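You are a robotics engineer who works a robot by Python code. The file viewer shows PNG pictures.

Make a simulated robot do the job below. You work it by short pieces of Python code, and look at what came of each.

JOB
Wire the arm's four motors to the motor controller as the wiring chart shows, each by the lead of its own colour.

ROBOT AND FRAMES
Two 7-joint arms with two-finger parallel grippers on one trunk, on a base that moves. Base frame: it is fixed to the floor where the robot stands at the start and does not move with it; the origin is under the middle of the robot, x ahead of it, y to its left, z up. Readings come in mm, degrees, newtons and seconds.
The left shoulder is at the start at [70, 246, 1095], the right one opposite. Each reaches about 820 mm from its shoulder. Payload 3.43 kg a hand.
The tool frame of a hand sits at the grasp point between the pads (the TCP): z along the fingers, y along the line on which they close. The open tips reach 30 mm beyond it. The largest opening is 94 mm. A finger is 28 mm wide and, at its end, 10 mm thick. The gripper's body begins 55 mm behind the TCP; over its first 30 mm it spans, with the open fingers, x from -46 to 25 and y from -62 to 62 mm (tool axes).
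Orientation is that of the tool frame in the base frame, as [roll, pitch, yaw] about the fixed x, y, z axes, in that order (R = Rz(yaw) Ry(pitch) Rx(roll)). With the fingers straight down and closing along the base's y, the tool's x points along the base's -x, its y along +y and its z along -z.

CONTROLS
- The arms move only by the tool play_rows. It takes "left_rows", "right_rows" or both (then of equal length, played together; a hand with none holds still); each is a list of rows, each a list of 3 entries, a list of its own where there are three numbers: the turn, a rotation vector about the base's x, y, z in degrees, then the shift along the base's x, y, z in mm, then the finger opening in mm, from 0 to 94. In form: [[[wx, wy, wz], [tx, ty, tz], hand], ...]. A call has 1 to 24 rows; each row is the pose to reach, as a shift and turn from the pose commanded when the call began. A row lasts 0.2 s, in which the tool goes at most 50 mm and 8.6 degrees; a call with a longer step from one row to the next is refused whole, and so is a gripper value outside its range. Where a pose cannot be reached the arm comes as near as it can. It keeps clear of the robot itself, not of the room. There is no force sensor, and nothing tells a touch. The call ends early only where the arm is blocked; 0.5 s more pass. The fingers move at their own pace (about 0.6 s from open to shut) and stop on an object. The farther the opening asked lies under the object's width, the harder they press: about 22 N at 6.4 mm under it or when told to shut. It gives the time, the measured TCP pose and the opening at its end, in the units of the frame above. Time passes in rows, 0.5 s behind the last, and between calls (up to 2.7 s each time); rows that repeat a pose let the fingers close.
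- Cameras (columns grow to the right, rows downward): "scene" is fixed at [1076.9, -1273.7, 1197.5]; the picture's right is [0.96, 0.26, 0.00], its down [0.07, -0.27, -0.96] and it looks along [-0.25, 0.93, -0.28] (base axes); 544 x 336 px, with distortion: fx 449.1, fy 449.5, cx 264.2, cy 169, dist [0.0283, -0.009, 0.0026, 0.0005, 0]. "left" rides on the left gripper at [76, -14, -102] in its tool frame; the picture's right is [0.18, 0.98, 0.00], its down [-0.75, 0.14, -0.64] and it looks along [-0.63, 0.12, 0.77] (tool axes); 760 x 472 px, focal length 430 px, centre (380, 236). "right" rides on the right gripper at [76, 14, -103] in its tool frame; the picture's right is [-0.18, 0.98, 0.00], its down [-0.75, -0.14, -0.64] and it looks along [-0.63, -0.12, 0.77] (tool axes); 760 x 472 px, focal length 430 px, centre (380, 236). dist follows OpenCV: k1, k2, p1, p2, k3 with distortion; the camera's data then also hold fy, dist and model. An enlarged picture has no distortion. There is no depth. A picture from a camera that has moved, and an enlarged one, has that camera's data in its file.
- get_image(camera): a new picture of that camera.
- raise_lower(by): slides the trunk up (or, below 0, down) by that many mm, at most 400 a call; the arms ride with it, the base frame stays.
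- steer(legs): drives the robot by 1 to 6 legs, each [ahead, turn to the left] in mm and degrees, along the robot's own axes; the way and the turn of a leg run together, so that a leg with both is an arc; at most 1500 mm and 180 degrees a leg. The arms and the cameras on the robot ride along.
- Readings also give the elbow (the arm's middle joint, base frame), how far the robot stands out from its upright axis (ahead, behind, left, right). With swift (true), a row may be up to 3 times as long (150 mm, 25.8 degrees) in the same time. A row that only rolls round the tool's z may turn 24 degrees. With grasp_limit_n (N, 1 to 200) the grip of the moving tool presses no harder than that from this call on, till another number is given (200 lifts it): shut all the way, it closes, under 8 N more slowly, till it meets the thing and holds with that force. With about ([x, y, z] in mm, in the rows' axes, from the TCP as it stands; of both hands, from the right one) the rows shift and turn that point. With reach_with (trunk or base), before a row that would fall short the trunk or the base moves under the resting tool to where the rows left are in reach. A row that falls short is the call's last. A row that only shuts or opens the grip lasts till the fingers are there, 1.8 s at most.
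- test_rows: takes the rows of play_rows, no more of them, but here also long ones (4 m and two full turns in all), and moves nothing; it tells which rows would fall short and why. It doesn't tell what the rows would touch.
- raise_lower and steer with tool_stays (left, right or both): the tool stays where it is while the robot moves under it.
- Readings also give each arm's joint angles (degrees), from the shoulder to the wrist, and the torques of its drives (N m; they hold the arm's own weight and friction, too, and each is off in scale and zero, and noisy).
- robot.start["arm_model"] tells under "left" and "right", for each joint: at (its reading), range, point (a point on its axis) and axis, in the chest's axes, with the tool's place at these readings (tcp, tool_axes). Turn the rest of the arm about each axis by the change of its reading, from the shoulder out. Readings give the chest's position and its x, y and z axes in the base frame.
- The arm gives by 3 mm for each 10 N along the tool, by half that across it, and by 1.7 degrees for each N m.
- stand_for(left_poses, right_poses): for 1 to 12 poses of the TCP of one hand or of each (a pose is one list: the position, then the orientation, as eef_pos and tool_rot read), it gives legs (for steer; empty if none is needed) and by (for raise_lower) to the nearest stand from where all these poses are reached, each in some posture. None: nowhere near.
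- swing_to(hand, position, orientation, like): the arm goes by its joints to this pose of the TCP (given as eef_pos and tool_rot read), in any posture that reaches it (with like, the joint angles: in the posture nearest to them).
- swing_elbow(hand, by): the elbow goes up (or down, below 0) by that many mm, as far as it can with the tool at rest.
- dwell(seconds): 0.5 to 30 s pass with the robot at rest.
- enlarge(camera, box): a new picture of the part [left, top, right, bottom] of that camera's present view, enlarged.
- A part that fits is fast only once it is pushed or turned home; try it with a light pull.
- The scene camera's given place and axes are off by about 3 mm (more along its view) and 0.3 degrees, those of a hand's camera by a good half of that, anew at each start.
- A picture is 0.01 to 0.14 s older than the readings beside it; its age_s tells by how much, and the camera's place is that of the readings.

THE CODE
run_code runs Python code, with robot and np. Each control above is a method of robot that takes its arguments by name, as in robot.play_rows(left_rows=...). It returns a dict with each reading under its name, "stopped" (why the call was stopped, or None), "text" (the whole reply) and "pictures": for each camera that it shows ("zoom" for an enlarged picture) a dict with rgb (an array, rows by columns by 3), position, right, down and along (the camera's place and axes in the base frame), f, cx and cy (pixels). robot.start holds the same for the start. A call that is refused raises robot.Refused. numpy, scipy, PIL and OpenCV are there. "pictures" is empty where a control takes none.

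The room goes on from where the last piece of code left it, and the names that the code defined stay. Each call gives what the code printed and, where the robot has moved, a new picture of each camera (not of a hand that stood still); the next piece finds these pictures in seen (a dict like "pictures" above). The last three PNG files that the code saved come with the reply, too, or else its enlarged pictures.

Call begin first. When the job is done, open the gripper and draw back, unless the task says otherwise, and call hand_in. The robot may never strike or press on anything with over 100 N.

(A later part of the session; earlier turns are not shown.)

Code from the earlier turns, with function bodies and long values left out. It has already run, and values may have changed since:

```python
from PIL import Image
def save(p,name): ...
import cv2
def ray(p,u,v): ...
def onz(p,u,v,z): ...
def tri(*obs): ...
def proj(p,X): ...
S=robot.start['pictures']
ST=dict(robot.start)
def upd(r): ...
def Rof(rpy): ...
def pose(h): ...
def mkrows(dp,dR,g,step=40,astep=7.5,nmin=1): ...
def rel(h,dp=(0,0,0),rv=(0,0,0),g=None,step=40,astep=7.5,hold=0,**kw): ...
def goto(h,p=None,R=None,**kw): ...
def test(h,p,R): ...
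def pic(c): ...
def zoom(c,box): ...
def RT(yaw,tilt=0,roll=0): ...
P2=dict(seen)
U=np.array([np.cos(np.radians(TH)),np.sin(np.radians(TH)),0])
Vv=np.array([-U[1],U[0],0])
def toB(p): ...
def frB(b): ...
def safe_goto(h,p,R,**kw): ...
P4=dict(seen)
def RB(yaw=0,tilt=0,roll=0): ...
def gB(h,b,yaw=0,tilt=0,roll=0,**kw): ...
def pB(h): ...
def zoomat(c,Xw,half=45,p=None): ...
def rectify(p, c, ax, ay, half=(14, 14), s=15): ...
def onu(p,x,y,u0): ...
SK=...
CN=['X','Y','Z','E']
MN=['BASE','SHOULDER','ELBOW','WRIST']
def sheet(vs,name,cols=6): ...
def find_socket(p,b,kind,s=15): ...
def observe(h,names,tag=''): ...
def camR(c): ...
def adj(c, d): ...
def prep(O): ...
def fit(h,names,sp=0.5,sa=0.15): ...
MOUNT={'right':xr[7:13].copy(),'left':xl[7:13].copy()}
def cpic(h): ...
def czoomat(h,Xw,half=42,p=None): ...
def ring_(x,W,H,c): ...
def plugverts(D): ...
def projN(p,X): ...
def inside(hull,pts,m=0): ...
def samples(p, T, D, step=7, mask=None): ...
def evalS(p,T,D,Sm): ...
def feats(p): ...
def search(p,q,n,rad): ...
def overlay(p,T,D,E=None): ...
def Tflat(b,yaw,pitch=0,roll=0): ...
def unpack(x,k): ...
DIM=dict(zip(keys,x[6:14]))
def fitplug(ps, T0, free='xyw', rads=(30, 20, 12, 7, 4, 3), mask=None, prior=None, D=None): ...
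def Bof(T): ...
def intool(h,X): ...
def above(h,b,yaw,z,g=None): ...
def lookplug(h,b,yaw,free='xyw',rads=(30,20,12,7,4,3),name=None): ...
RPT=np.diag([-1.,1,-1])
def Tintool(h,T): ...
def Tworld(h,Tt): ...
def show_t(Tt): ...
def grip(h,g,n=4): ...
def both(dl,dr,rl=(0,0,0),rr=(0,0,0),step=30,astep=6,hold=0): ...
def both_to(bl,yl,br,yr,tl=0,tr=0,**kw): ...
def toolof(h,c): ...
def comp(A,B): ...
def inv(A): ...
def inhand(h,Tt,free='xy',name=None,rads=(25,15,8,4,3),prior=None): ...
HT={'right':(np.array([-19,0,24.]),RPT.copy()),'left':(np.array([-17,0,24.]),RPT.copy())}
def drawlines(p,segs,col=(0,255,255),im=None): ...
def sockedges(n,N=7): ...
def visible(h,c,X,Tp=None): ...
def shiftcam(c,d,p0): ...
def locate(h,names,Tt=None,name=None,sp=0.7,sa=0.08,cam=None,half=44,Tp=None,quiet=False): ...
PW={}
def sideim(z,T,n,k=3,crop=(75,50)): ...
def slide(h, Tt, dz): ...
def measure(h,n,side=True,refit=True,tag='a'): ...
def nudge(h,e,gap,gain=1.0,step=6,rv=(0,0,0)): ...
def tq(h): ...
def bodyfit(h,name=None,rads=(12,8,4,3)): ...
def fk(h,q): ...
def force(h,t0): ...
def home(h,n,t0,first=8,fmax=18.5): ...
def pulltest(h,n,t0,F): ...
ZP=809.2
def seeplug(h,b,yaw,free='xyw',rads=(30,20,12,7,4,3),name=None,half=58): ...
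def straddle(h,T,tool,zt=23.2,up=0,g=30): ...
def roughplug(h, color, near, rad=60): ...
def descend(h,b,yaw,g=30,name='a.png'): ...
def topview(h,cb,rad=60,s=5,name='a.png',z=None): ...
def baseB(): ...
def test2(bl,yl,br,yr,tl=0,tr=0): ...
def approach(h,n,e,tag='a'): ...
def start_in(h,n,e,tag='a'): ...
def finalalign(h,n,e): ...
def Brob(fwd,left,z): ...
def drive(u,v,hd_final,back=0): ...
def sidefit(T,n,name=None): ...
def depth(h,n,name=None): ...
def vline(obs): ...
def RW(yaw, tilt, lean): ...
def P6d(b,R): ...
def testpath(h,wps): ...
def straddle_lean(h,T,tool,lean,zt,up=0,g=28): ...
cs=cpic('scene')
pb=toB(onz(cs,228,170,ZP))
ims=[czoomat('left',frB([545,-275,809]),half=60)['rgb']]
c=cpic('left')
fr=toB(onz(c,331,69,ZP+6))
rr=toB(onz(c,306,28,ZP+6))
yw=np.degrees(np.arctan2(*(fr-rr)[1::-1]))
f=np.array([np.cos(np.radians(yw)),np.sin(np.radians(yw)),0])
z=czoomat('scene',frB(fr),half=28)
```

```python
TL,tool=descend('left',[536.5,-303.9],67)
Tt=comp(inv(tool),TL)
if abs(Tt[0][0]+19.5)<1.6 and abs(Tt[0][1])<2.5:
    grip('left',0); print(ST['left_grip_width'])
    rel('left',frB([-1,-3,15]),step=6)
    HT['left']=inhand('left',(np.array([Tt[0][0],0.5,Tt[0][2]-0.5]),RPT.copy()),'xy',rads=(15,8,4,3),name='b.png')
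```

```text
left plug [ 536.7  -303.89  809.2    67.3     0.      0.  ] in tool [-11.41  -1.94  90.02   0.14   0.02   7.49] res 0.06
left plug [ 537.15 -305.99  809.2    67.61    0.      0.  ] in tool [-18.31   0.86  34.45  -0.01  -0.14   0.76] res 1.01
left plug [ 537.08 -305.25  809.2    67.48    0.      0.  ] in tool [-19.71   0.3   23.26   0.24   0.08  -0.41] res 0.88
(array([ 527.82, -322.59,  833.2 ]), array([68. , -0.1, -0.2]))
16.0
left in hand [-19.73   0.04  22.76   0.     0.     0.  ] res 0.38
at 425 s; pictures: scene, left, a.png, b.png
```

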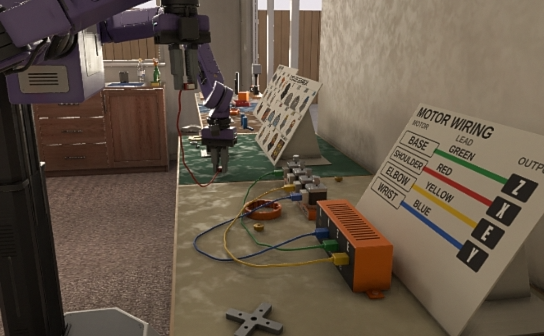

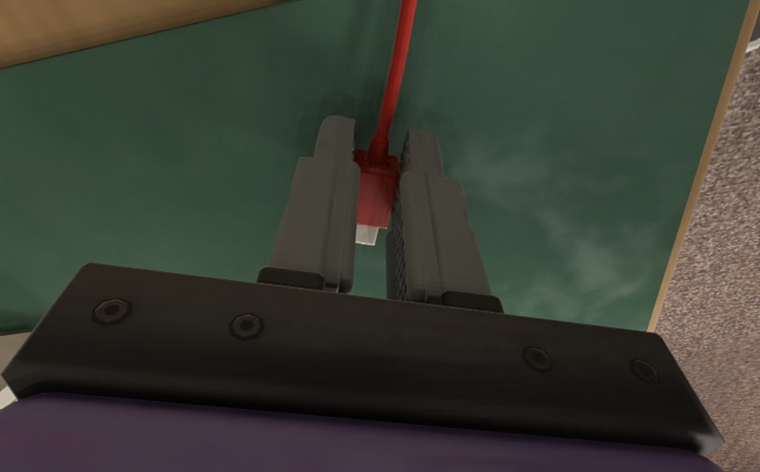

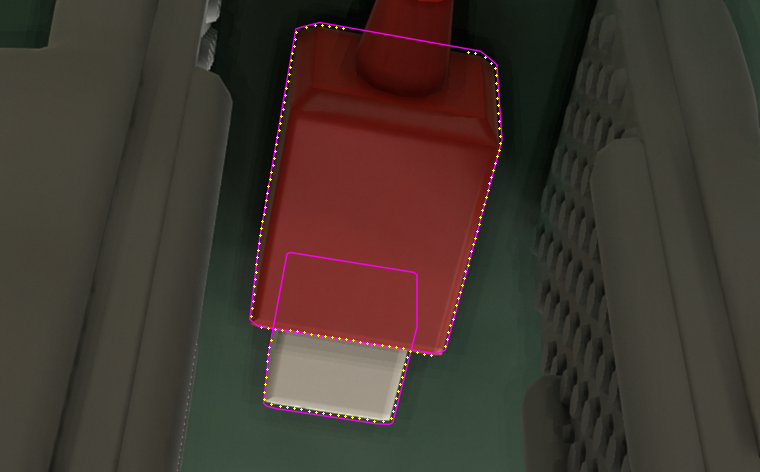

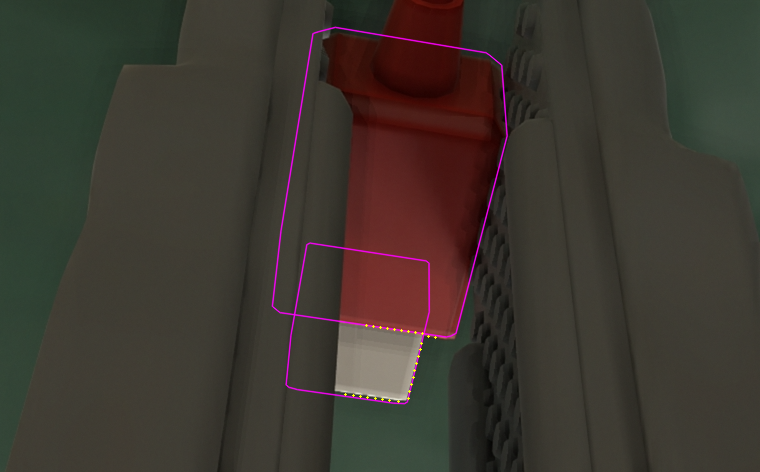

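```python
both_to([510,-290,1100],45,[470,-660,1150],-50,step=25)
both_to([500,-150,1170],0,[500,-435,1170],0,step=25,hold=2)
r=drive(115,-660,0)
print(pB('left'),pB('right'),ST['left_grip_width'],ST['right_grip_width'],ST['chest position'])
r=upd(robot.raise_lower(by=-60))
print(test2([685,-527.5,872],0,[685,-812.2,872],0))
```

```text
(array([ 510. , -291. , 1099.8]), array([45.1,  0.1, -0. ])) (array([ 470.06, -659.66, 1150.9 ]), array([-49.6,  -0. ,   0.3]))
(array([ 500.45, -151.05, 1169.8 ]), array([-0. , -0.4,  0.2])) (array([ 499.08, -435.09, 1168.4 ]), array([-0.4, -0.3, -0.3]))
[[0, -81.77929856646054], [372.73660475716827, 0], [0, 81.67929856646055]] [ 124.32 -664.5     0.3 ] [493.0, 272.0, 493.0, 498.0]
(array([ 556.7 , -519.99, 1169.1 ]), array([0.3, 0.2, 0.2])) (array([ 556.41, -805.74, 1168.6 ]), array([ 0.2, -0.4, -0.3])) 15.9 15.8 [389.2, -550.6, 1217.9]
every row is in reach
at 442 s; pictures: scene, right, left
```

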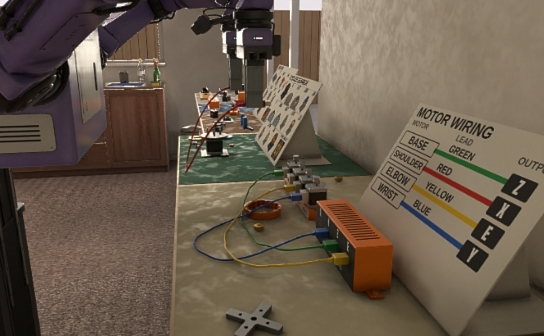

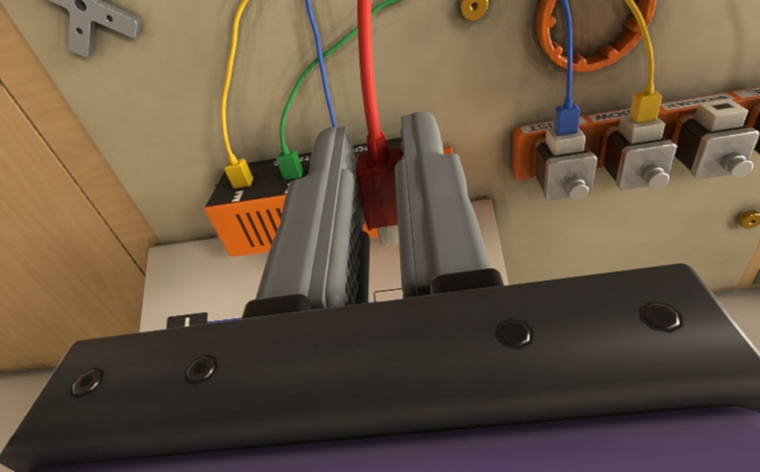

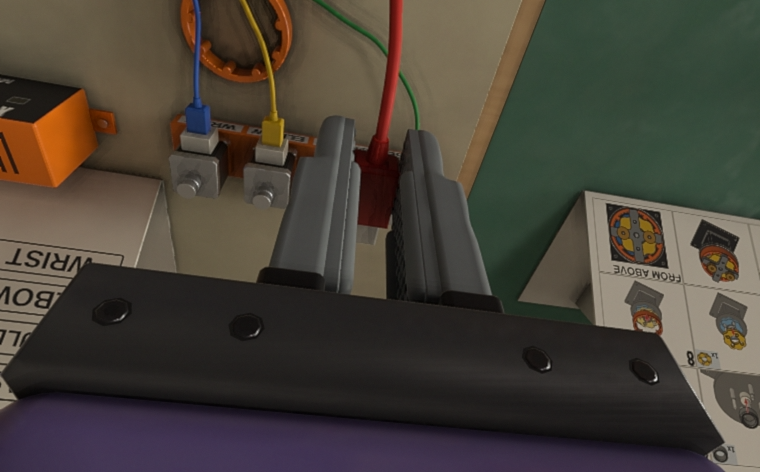

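```python
both_to([580,-527.5,1010],0,[580,-812.2,1010],0,step=18,hold=2)
z=zoom('scene',[130,110,350,275]); save(z,'b.png')
both_to([615,-527.5,940],0,[615,-812.2,940],0,step=15)
both_to([640,-527.5,872.5],0,[642,-812.2,872],0,step=10,hold=2)
z=zoom('scene',[130,130,350,295]); save(z,'c.png')
e,a=measure('right','X',tag='a'); es=sidefit(PW['right'],'X'); print('by neighbour',depth('right','X'))
```

```text
(array([ 579.88, -526.61, 1009.7 ]), array([0.3, 0.2, 0.2])) (array([ 580.59, -813.04, 1008.1 ]), array([0.3, 0.1, 0.1]))
(array([ 615.14, -526.94,  939.6 ]), array([ 0.1, -0.2, -0.2])) (array([ 614.14, -811.37,  940.7 ]), array([-0.2, -0.1,  0.1]))
(array([ 641.55, -527.34,  871.6 ]), array([-0.6,  0.1, -0.1])) (array([ 642.14, -812.61,  871.7 ]), array([-0.2, -0.1,  0.2]))
right in hand [-20.5    0.29  23.09  -0.     0.    -0.  ] res 0.21
right located by [('X', 11)] corr [-0.41  0.83 -0.24] [0.   0.01 0.01] res 0.03
  plug front minus socket [-26.91   0.22   0.1 ] gap 15.32 angles [-0.27  0.24  0.07]
  side fit [-27.39   0.23  -0.01] gap 15.8 res 0.46
by neighbour [-27.77   0.28   0.25]
at 448 s; pictures: scene, right, left, b.png, c.png, a.png
```

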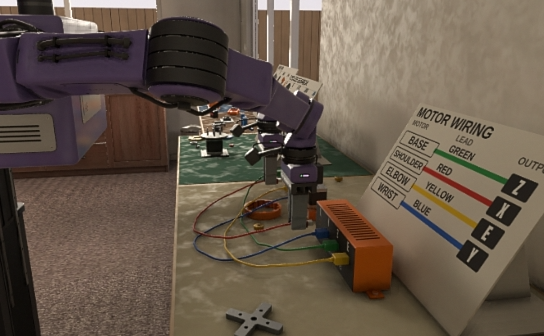

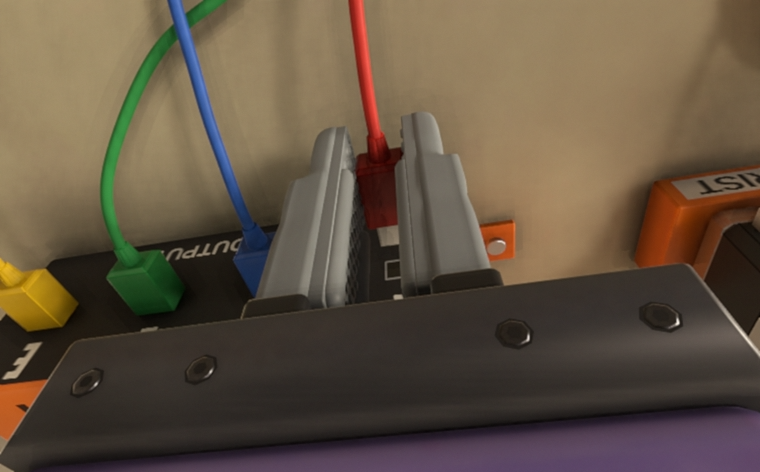

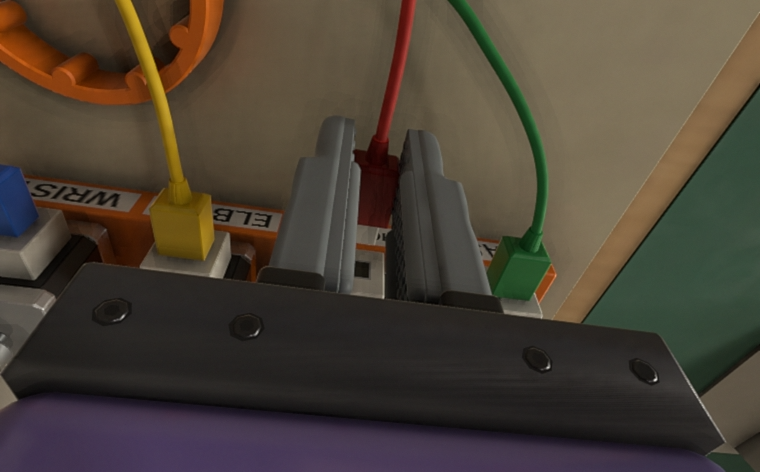

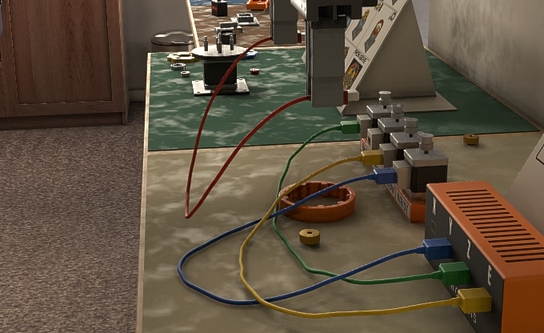

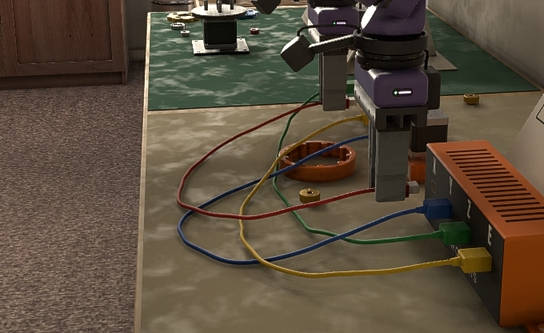

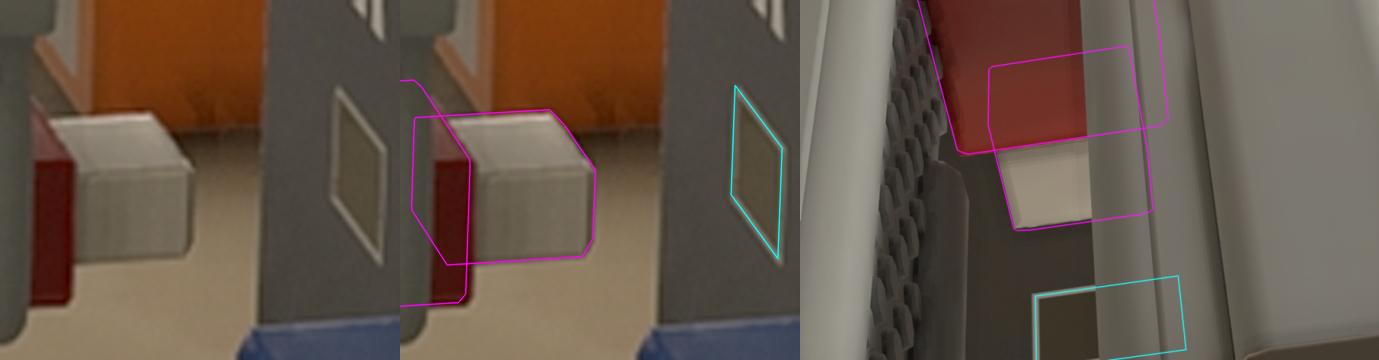

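```python
def both_views(h,n):
    e,a=measure(h,n,side=False,refit=False); return sidefit(PW[h],n,'c.png')
nudge('right',es,4.5); es=both_views('right','X')
ok=False
for i in range(3):
    nudge('right',es,2.0,gain=0.8); es=both_views('right','X')
    if abs(es[1])<0.55 and abs(es[2])<0.55: ok=True; break
if ok:
    t0=tq('right')
    rel('right',frB([-es[0]-DIM['l']+6,-es[1]*.6,-es[2]*.6]),step=2,hold=1); print('force',force('right',t0),depth('right','X')); bodyfit('right')
    z=czoomat('scene',frB(SK['X']),half=28); save(z,'b.png')
```

```text
move [11.3  -0.23  0.01]
right located by [('X', 5)] corr [ 0.29  1.34 -0.13] [0. 0. 0.] res 0.06
  plug front minus socket [-16.02   0.66   1.26] gap 4.43 angles [-0.34  0.09  0.03]
  side fit [-16.25   0.66   0.85] gap 4.66 res 0.49
  move [ 2.66 -0.53 -0.68]
right located by [('X', 5)] corr [-0.03 -0.13 -0.01] [-0. -0. -0.] res 0.01
  plug front minus socket [-12.73  -0.03  -0.54] gap 1.14 angles [-0.36  0.17  0.04]
  side fit [-13.25  -0.02  -0.24] gap 1.66 res 0.53
force [ 3.74 -2.26  0.33] [-7.16 -0.16  0.16]
right slip along axis -0.09 res 0.05
at 451 s; pictures: scene, right, c.png, b.png
```

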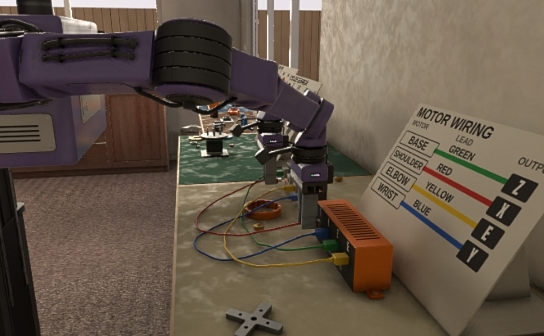

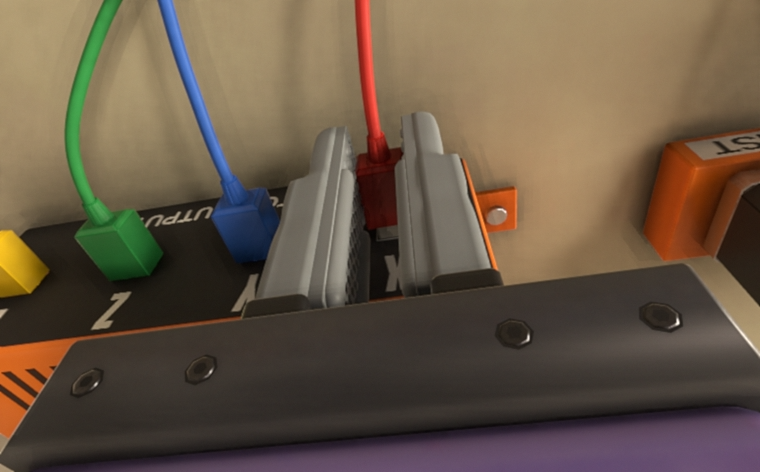

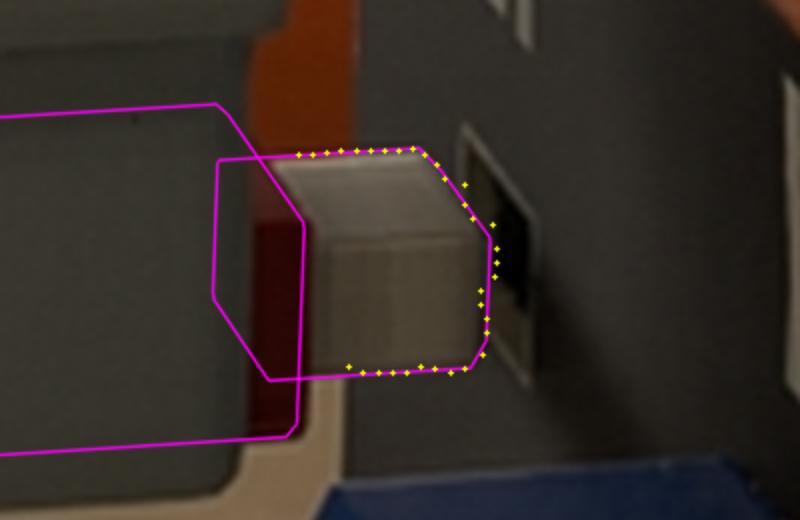

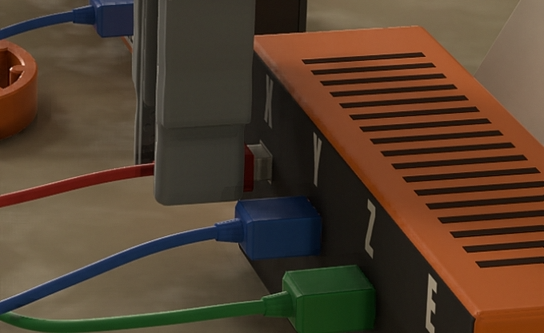

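```python
F,e=home('right','X',t0,first=8,fmax=17.5)
if abs(e[0])<0.8:
    pulltest('right','X',t0,F)
    grip('right',28)
    rel('right',frB([-3,0,25]),step=8); rel('right',frB([-40,-20,80]),step=25)
    gB('right',[520,-950,1080],0,0)
    z=czoomat('scene',frB([672,-890,849]),half=32); save(z,'b.png')
    e,a=measure('left','SHOULDER',side=False)
    nudge('left',e,6)
    e,a=measure('left','SHOULDER',tag='a'); es=sidefit(PW['left'],'SHOULDER','c.png'); print('by neighbour',depth('left','SHOULDER'))
```

```text
force [10.67 -0.16 -1.03] pos [-2.04 -0.03  0.24]
force [12.21 -0.1  -1.9 ] pos [-0.54  0.05  0.19]
force [18.21 -0.34 -1.02] pos [-0.52  0.08  0.33]
right slip along axis -0.38 res 0.17
unloaded [ 1.89 -0.96  0.36] [-0.29 -0.1   0.03]
pull [-8.41 -1.52  1.11] [-0.45 -0.02  0.17]
right slip along axis -0.36 res 0.04
neutral [ 1.66 -1.35 -0.19] [-0.5   0.02  0.26]
left in hand [-19.64   0.26  22.76   0.     0.    -0.  ] res 0.5
left located by [('SHOULDER', 13)] corr [-0.8   0.41 -0.  ] [-0.    0.01  0.  ] res 0.06
  plug front minus socket [-28.4    0.03   0.92] gap 16.81 angles [-0.65 -0.22 -0.32]
  move [10.81 -0.03 -0.92]
left in hand [-19.61   0.26  22.76   0.     0.    -0.  ] res 0.55
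left located by [('SHOULDER', 7)] corr [-0.61 -1.07 -0.39] [-0.  0. -0.] res 0.05
  plug front minus socket [-17.61  -0.13   0.66] gap 6.02 angles [-0.58 -0.12 -0.28]
  side fit [-17.77  -0.13   0.3 ] gap 6.18 res 0.43
by neighbour [-19.05   0.22   1.79]
at 462 s; pictures: scene, right, left, b.png, a.png, c.png
```

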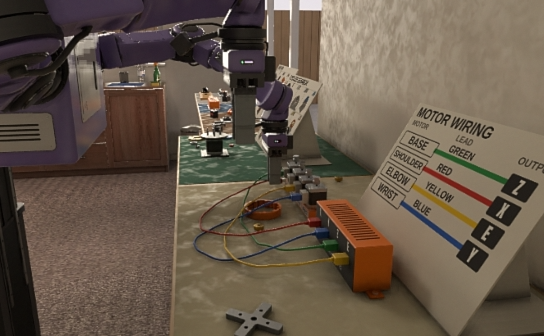

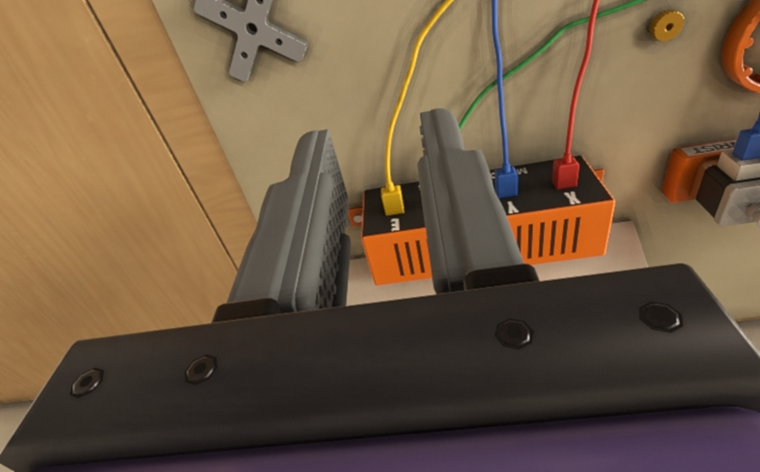

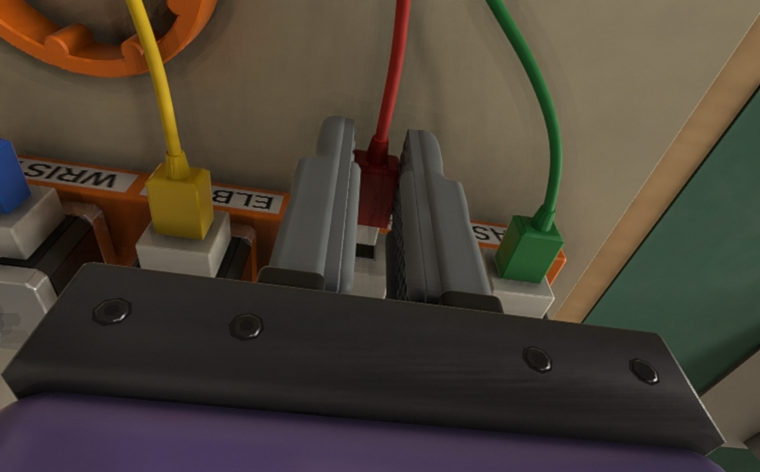

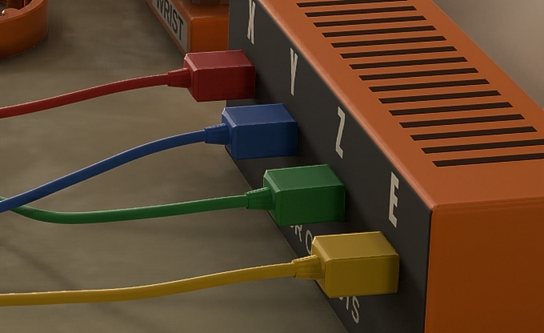

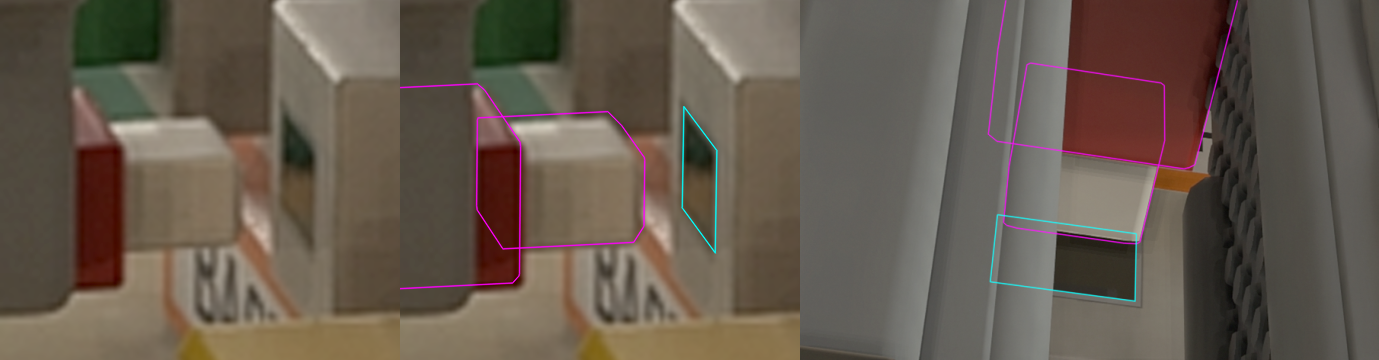

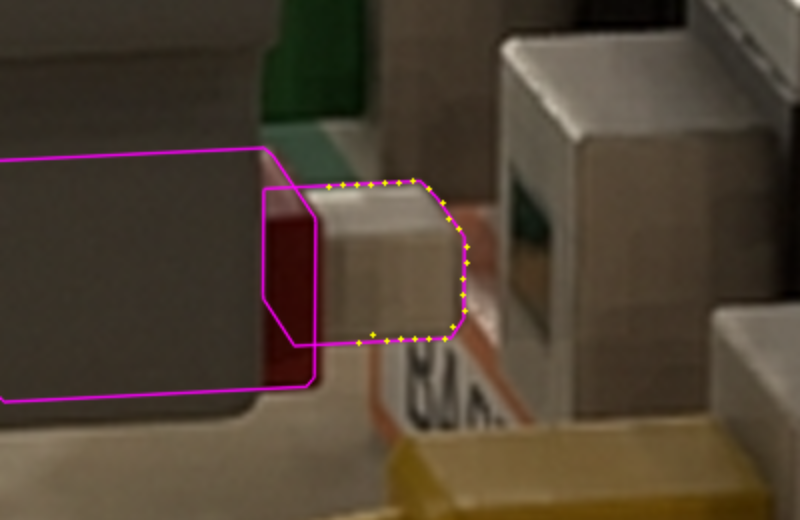

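```python
nudge('left',es,3.5,rv=(0,0,0.6)); es=both_views('left','SHOULDER')
ok=False
for i in range(4):
    nudge('left',es,2.0,gain=0.8); es=both_views('left','SHOULDER')
    if abs(es[1])<0.55 and abs(es[2])<0.55: ok=True; break
if ok:
    t0=tq('left'); d0=depth('left','SHOULDER'); bias=d0-es; print('bias',bias)
    rel('left',frB([-es[0]-DIM['l']+6,-es[1]*.6,-es[2]*.6]),step=2,hold=1); print('force',force('left',t0),depth('left','SHOULDER')-bias); bodyfit('left')
    z=czoomat('scene',frB(SK['SHOULDER']),half=28); save(z,'b.png')
```

```text
move [ 2.68  0.13 -0.3 ]
left located by [('SHOULDER', 9)] corr [0.75 1.63 0.26] [ 0. -0.  0.] res 0.03
  plug front minus socket [-14.3    0.51  -0.86] gap 2.71 angles [ 0.18 -0.1  -0.37]
  side fit [-15.04   0.51  -0.55] gap 3.45 res 0.33
  move [ 1.45 -0.4   0.44]
left located by [('SHOULDER', 5)] corr [0.09 0.23 0.1 ] [ 0. -0.  0.] res 0.03
  plug front minus socket [-13.4    0.3   -0.74] gap 1.81 angles [ 0.18 -0.19 -0.3 ]
  side fit [-14.04   0.3   -0.56] gap 2.45 res 0.56
  move [ 0.45 -0.24  0.45]
left located by [] corr [0. 0. 0.] [0. 0. 0.] res 0.0
  plug front minus socket [-13.11   0.52   0.92] gap 1.52 angles [ 0.23 -0.23 -0.32]
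  side fit [-13.64   0.51   0.16] gap 2.05 res 0.53
bias [-1.34  0.06  1.46]
force [ 3.36 -1.06 -0.18] [-6.96  0.21  0.2 ]
left slip along axis -0.07 res 0.0
at 466 s; pictures: scene, left, c.png, b.png
```

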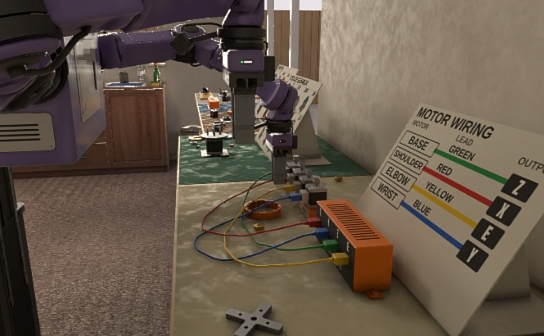

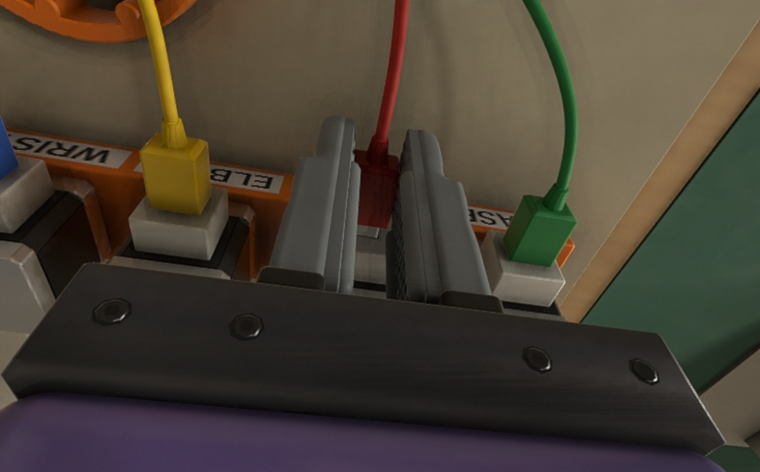

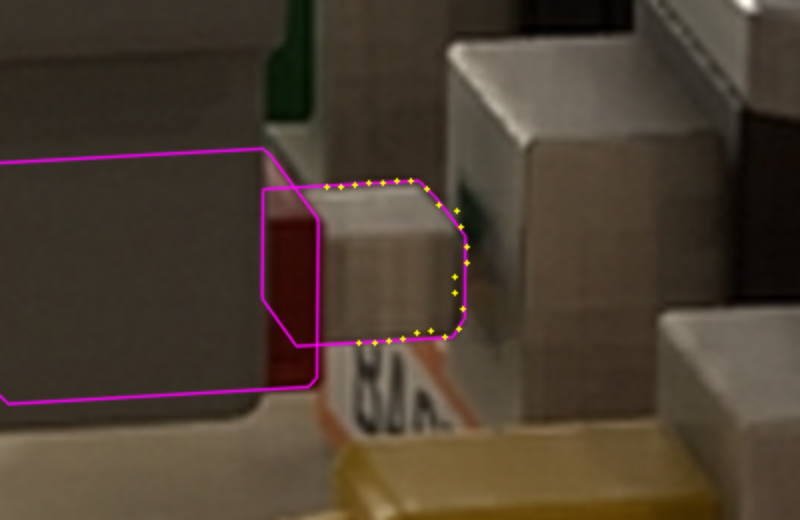

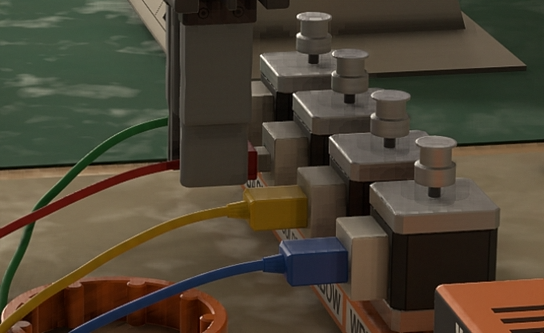

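```python
F,e=home('left','SHOULDER',t0,first=8,fmax=17.5); print('unbiased',e-bias)
if abs(e[0]-bias[0])<0.8:
    pulltest('left','SHOULDER',t0,F)
    grip('left',28)
    rel('left',frB([-3,0,25]),step=8); rel('left',frB([-30,0,60]),step=25)
    gB('left',[620,-560,960],0,0,g=94)
    z=czoomat('scene',frB([672,-570,849]),half=28); save(z,'b.png')
```

```text
force [ 9.96 -3.69 -1.34] pos [-1.81  0.08  1.72]
force [13.18 -2.83  0.08] pos [-1.52  0.16  1.94]
force [16.14 -3.61 -0.44] pos [-1.34  0.04  1.68]
force [19.86 -3.56  0.36] pos [-1.4   0.22  2.05]
left slip along axis -0.05 res 0.04
unbiased [-0.06  0.16  0.59]
unloaded [ 4.11 -2.24 -0.84] [-1.43  0.13  1.83]
pull [-2.68 -0.71 -0.55] [-1.54  0.15  1.77]
left slip along axis -0.04 res 0.04
neutral [-2.22  0.57  1.6 ] [-1.48  0.11  1.81]
at 476 s; pictures: scene, left, b.png
```

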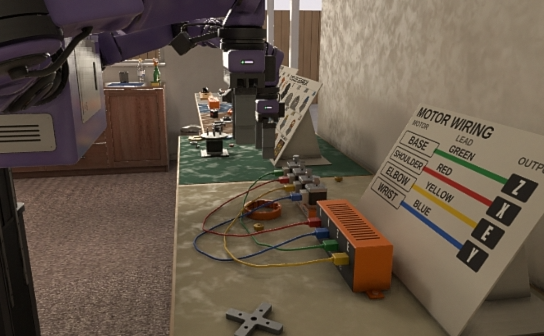

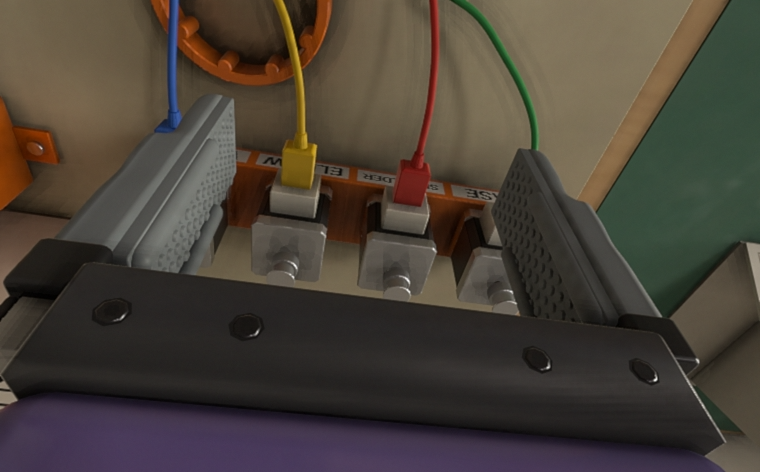

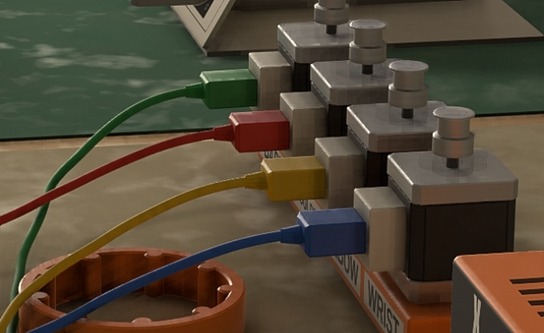

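```python
gB('left',[700,-560,1010],0,-15); gB('right',[700,-890,1010],0,-15,g=94)
rows=[]
for h,names in(('left',MN),('right',CN)):
    ims=[]
    for n in names:
        z=czoomat(h,frB(SK[n]-np.array([10,0,0])),42)
        im,_,_=rectify(z,frB(SK[n]+np.array([-10,0,6.5])),-Vv,-U,(20,26),8); im=np.clip(255*(im/255.)**0.7,0,255).astype(np.uint8).copy()
        cv2.putText(im,n,(5,22),0,0.7,(255,255,255),2); ims.append(im)
    rows.append(np.hstack(ims))
Image.fromarray(np.vstack(rows)).save('a.png')
```

```text
at 479 s; pictures: scene, right, left, a.png
```

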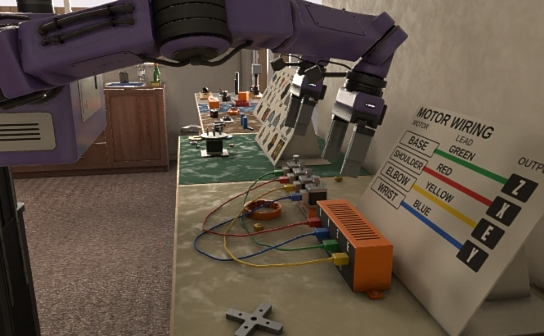

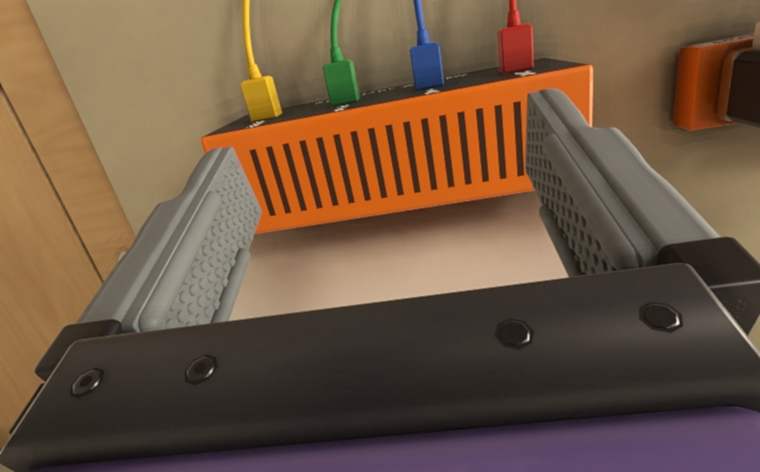

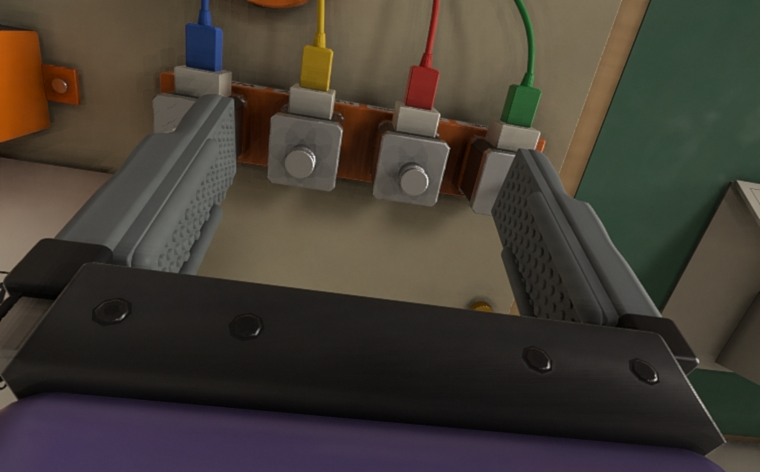

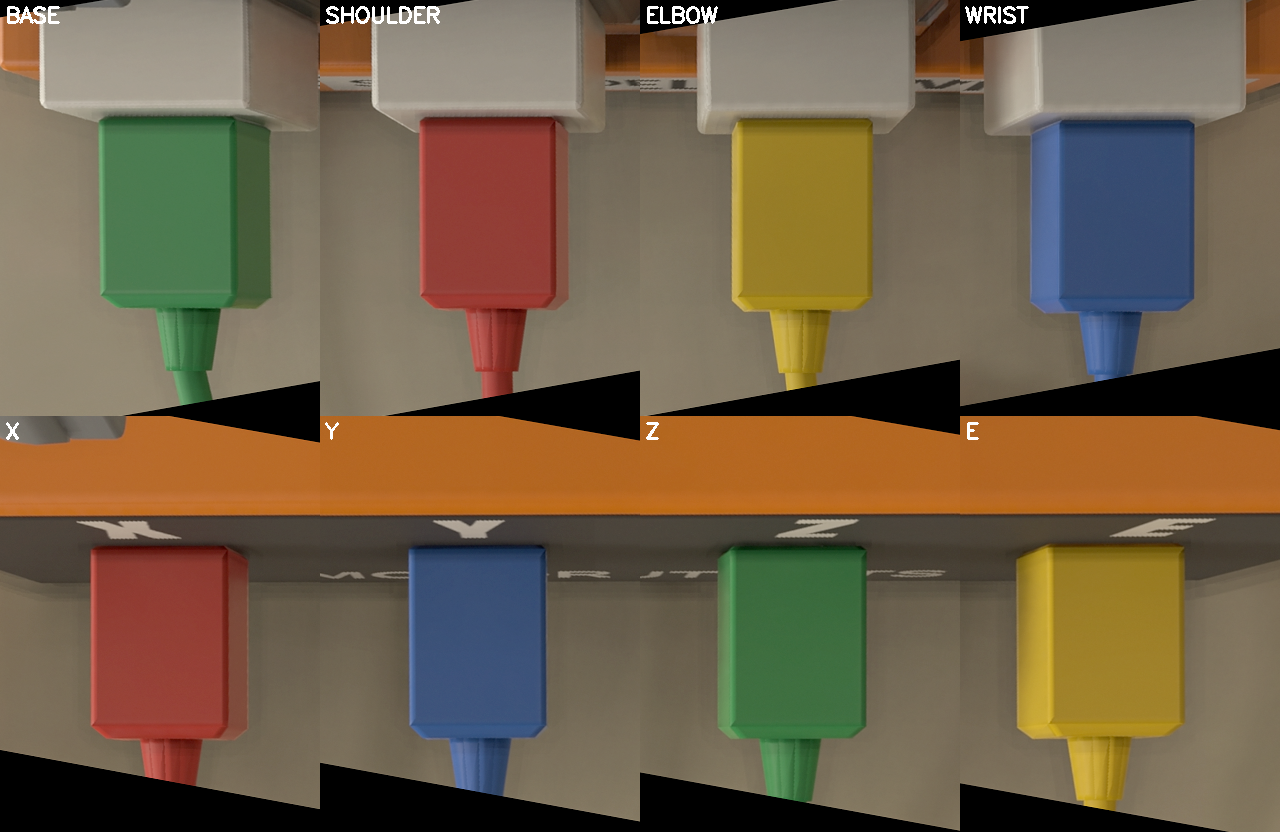

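```python
gB('left',[540,-470,1150],0,0,g=94); gB('right',[540,-760,1150],0,0,g=94)
now=cpic('right'); old=adj(P4['right'],MOUNT['right']); old2=adj(P2['right'],MOUNT['right'])
def tv(c,b,r=55):
    return rectify(c,frB(b),-Vv,-U,(r,r),3.2*55/r)[0][:350,:350]
pairs=[[tv(old2,[598,-631,817]),tv(now,[598,-631,817])],[tv(old,[578,-733,811],25),tv(now,[578,-733,811],25)]]
Image.fromarray(np.vstack([np.hstack(p) for p in pairs])).save('a.png')
a=S['scene']['rgb']; b=pic('scene')['rgb']
Image.fromarray(np.hstack([cv2.resize(x[55:336,165:420],None,fx=3,fy=3,interpolation=cv2.INTER_CUBIC) for x in(a,b)])).save('b.png')
```

```text
at 482 s; pictures: scene, right, left, a.png, b.png
```

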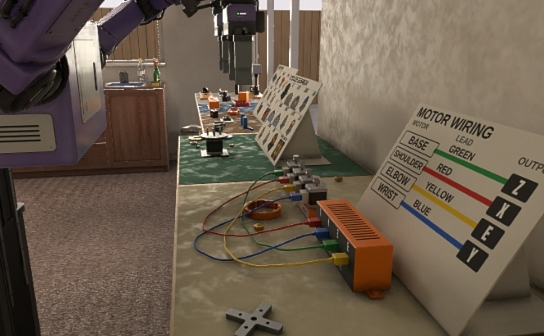

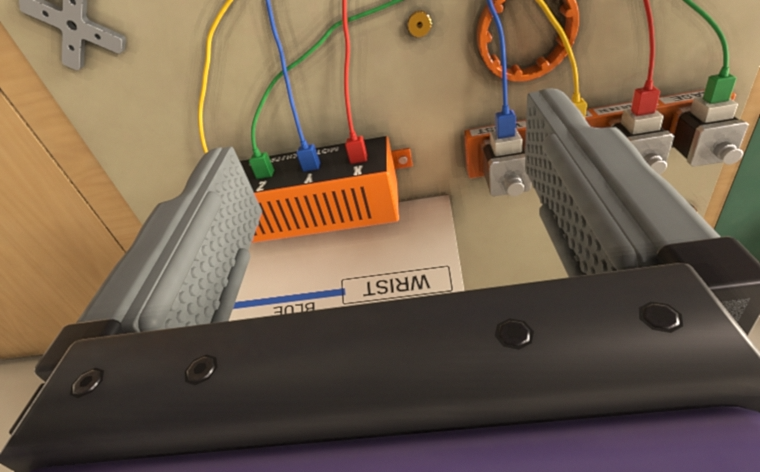

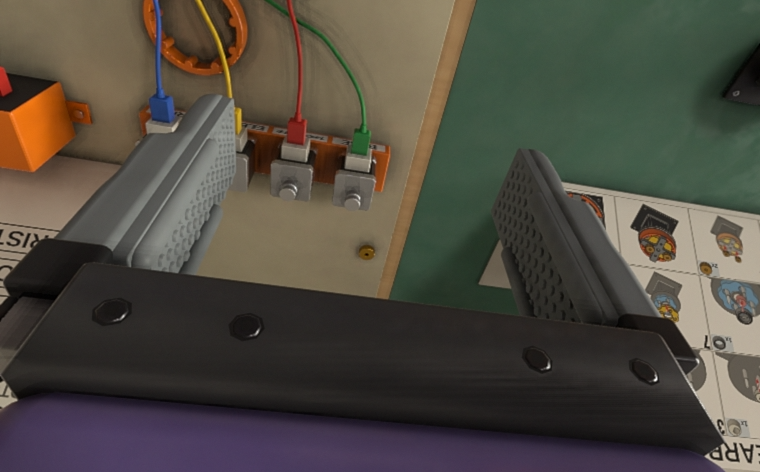

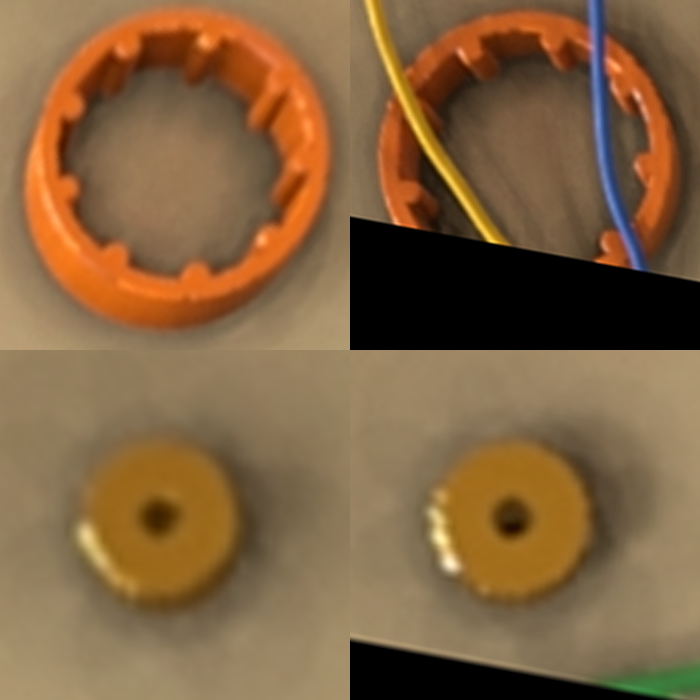

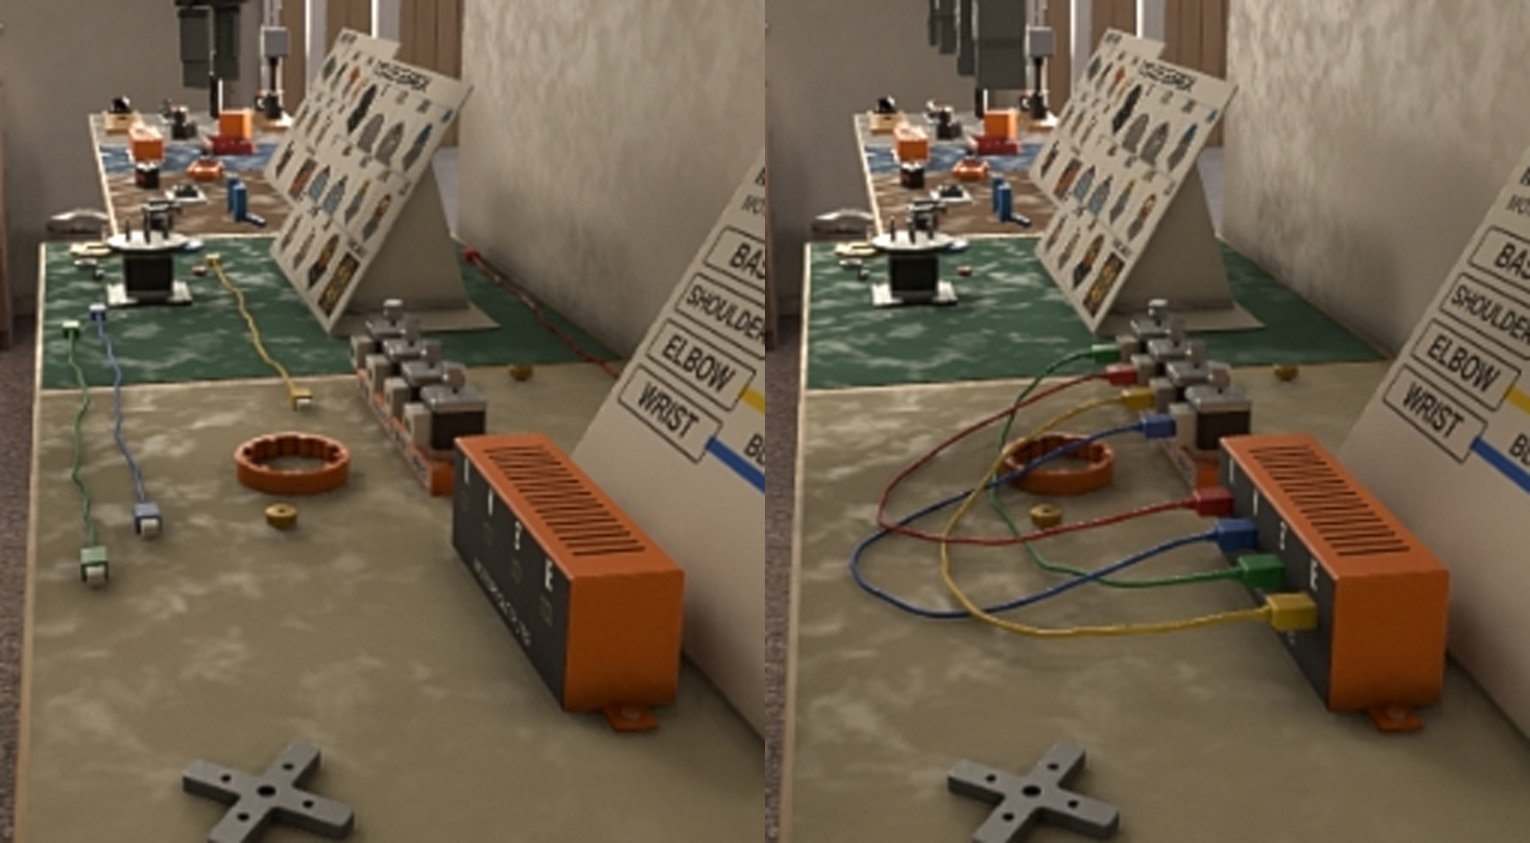

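Request:
hand_in()

```text
Handed in.
```

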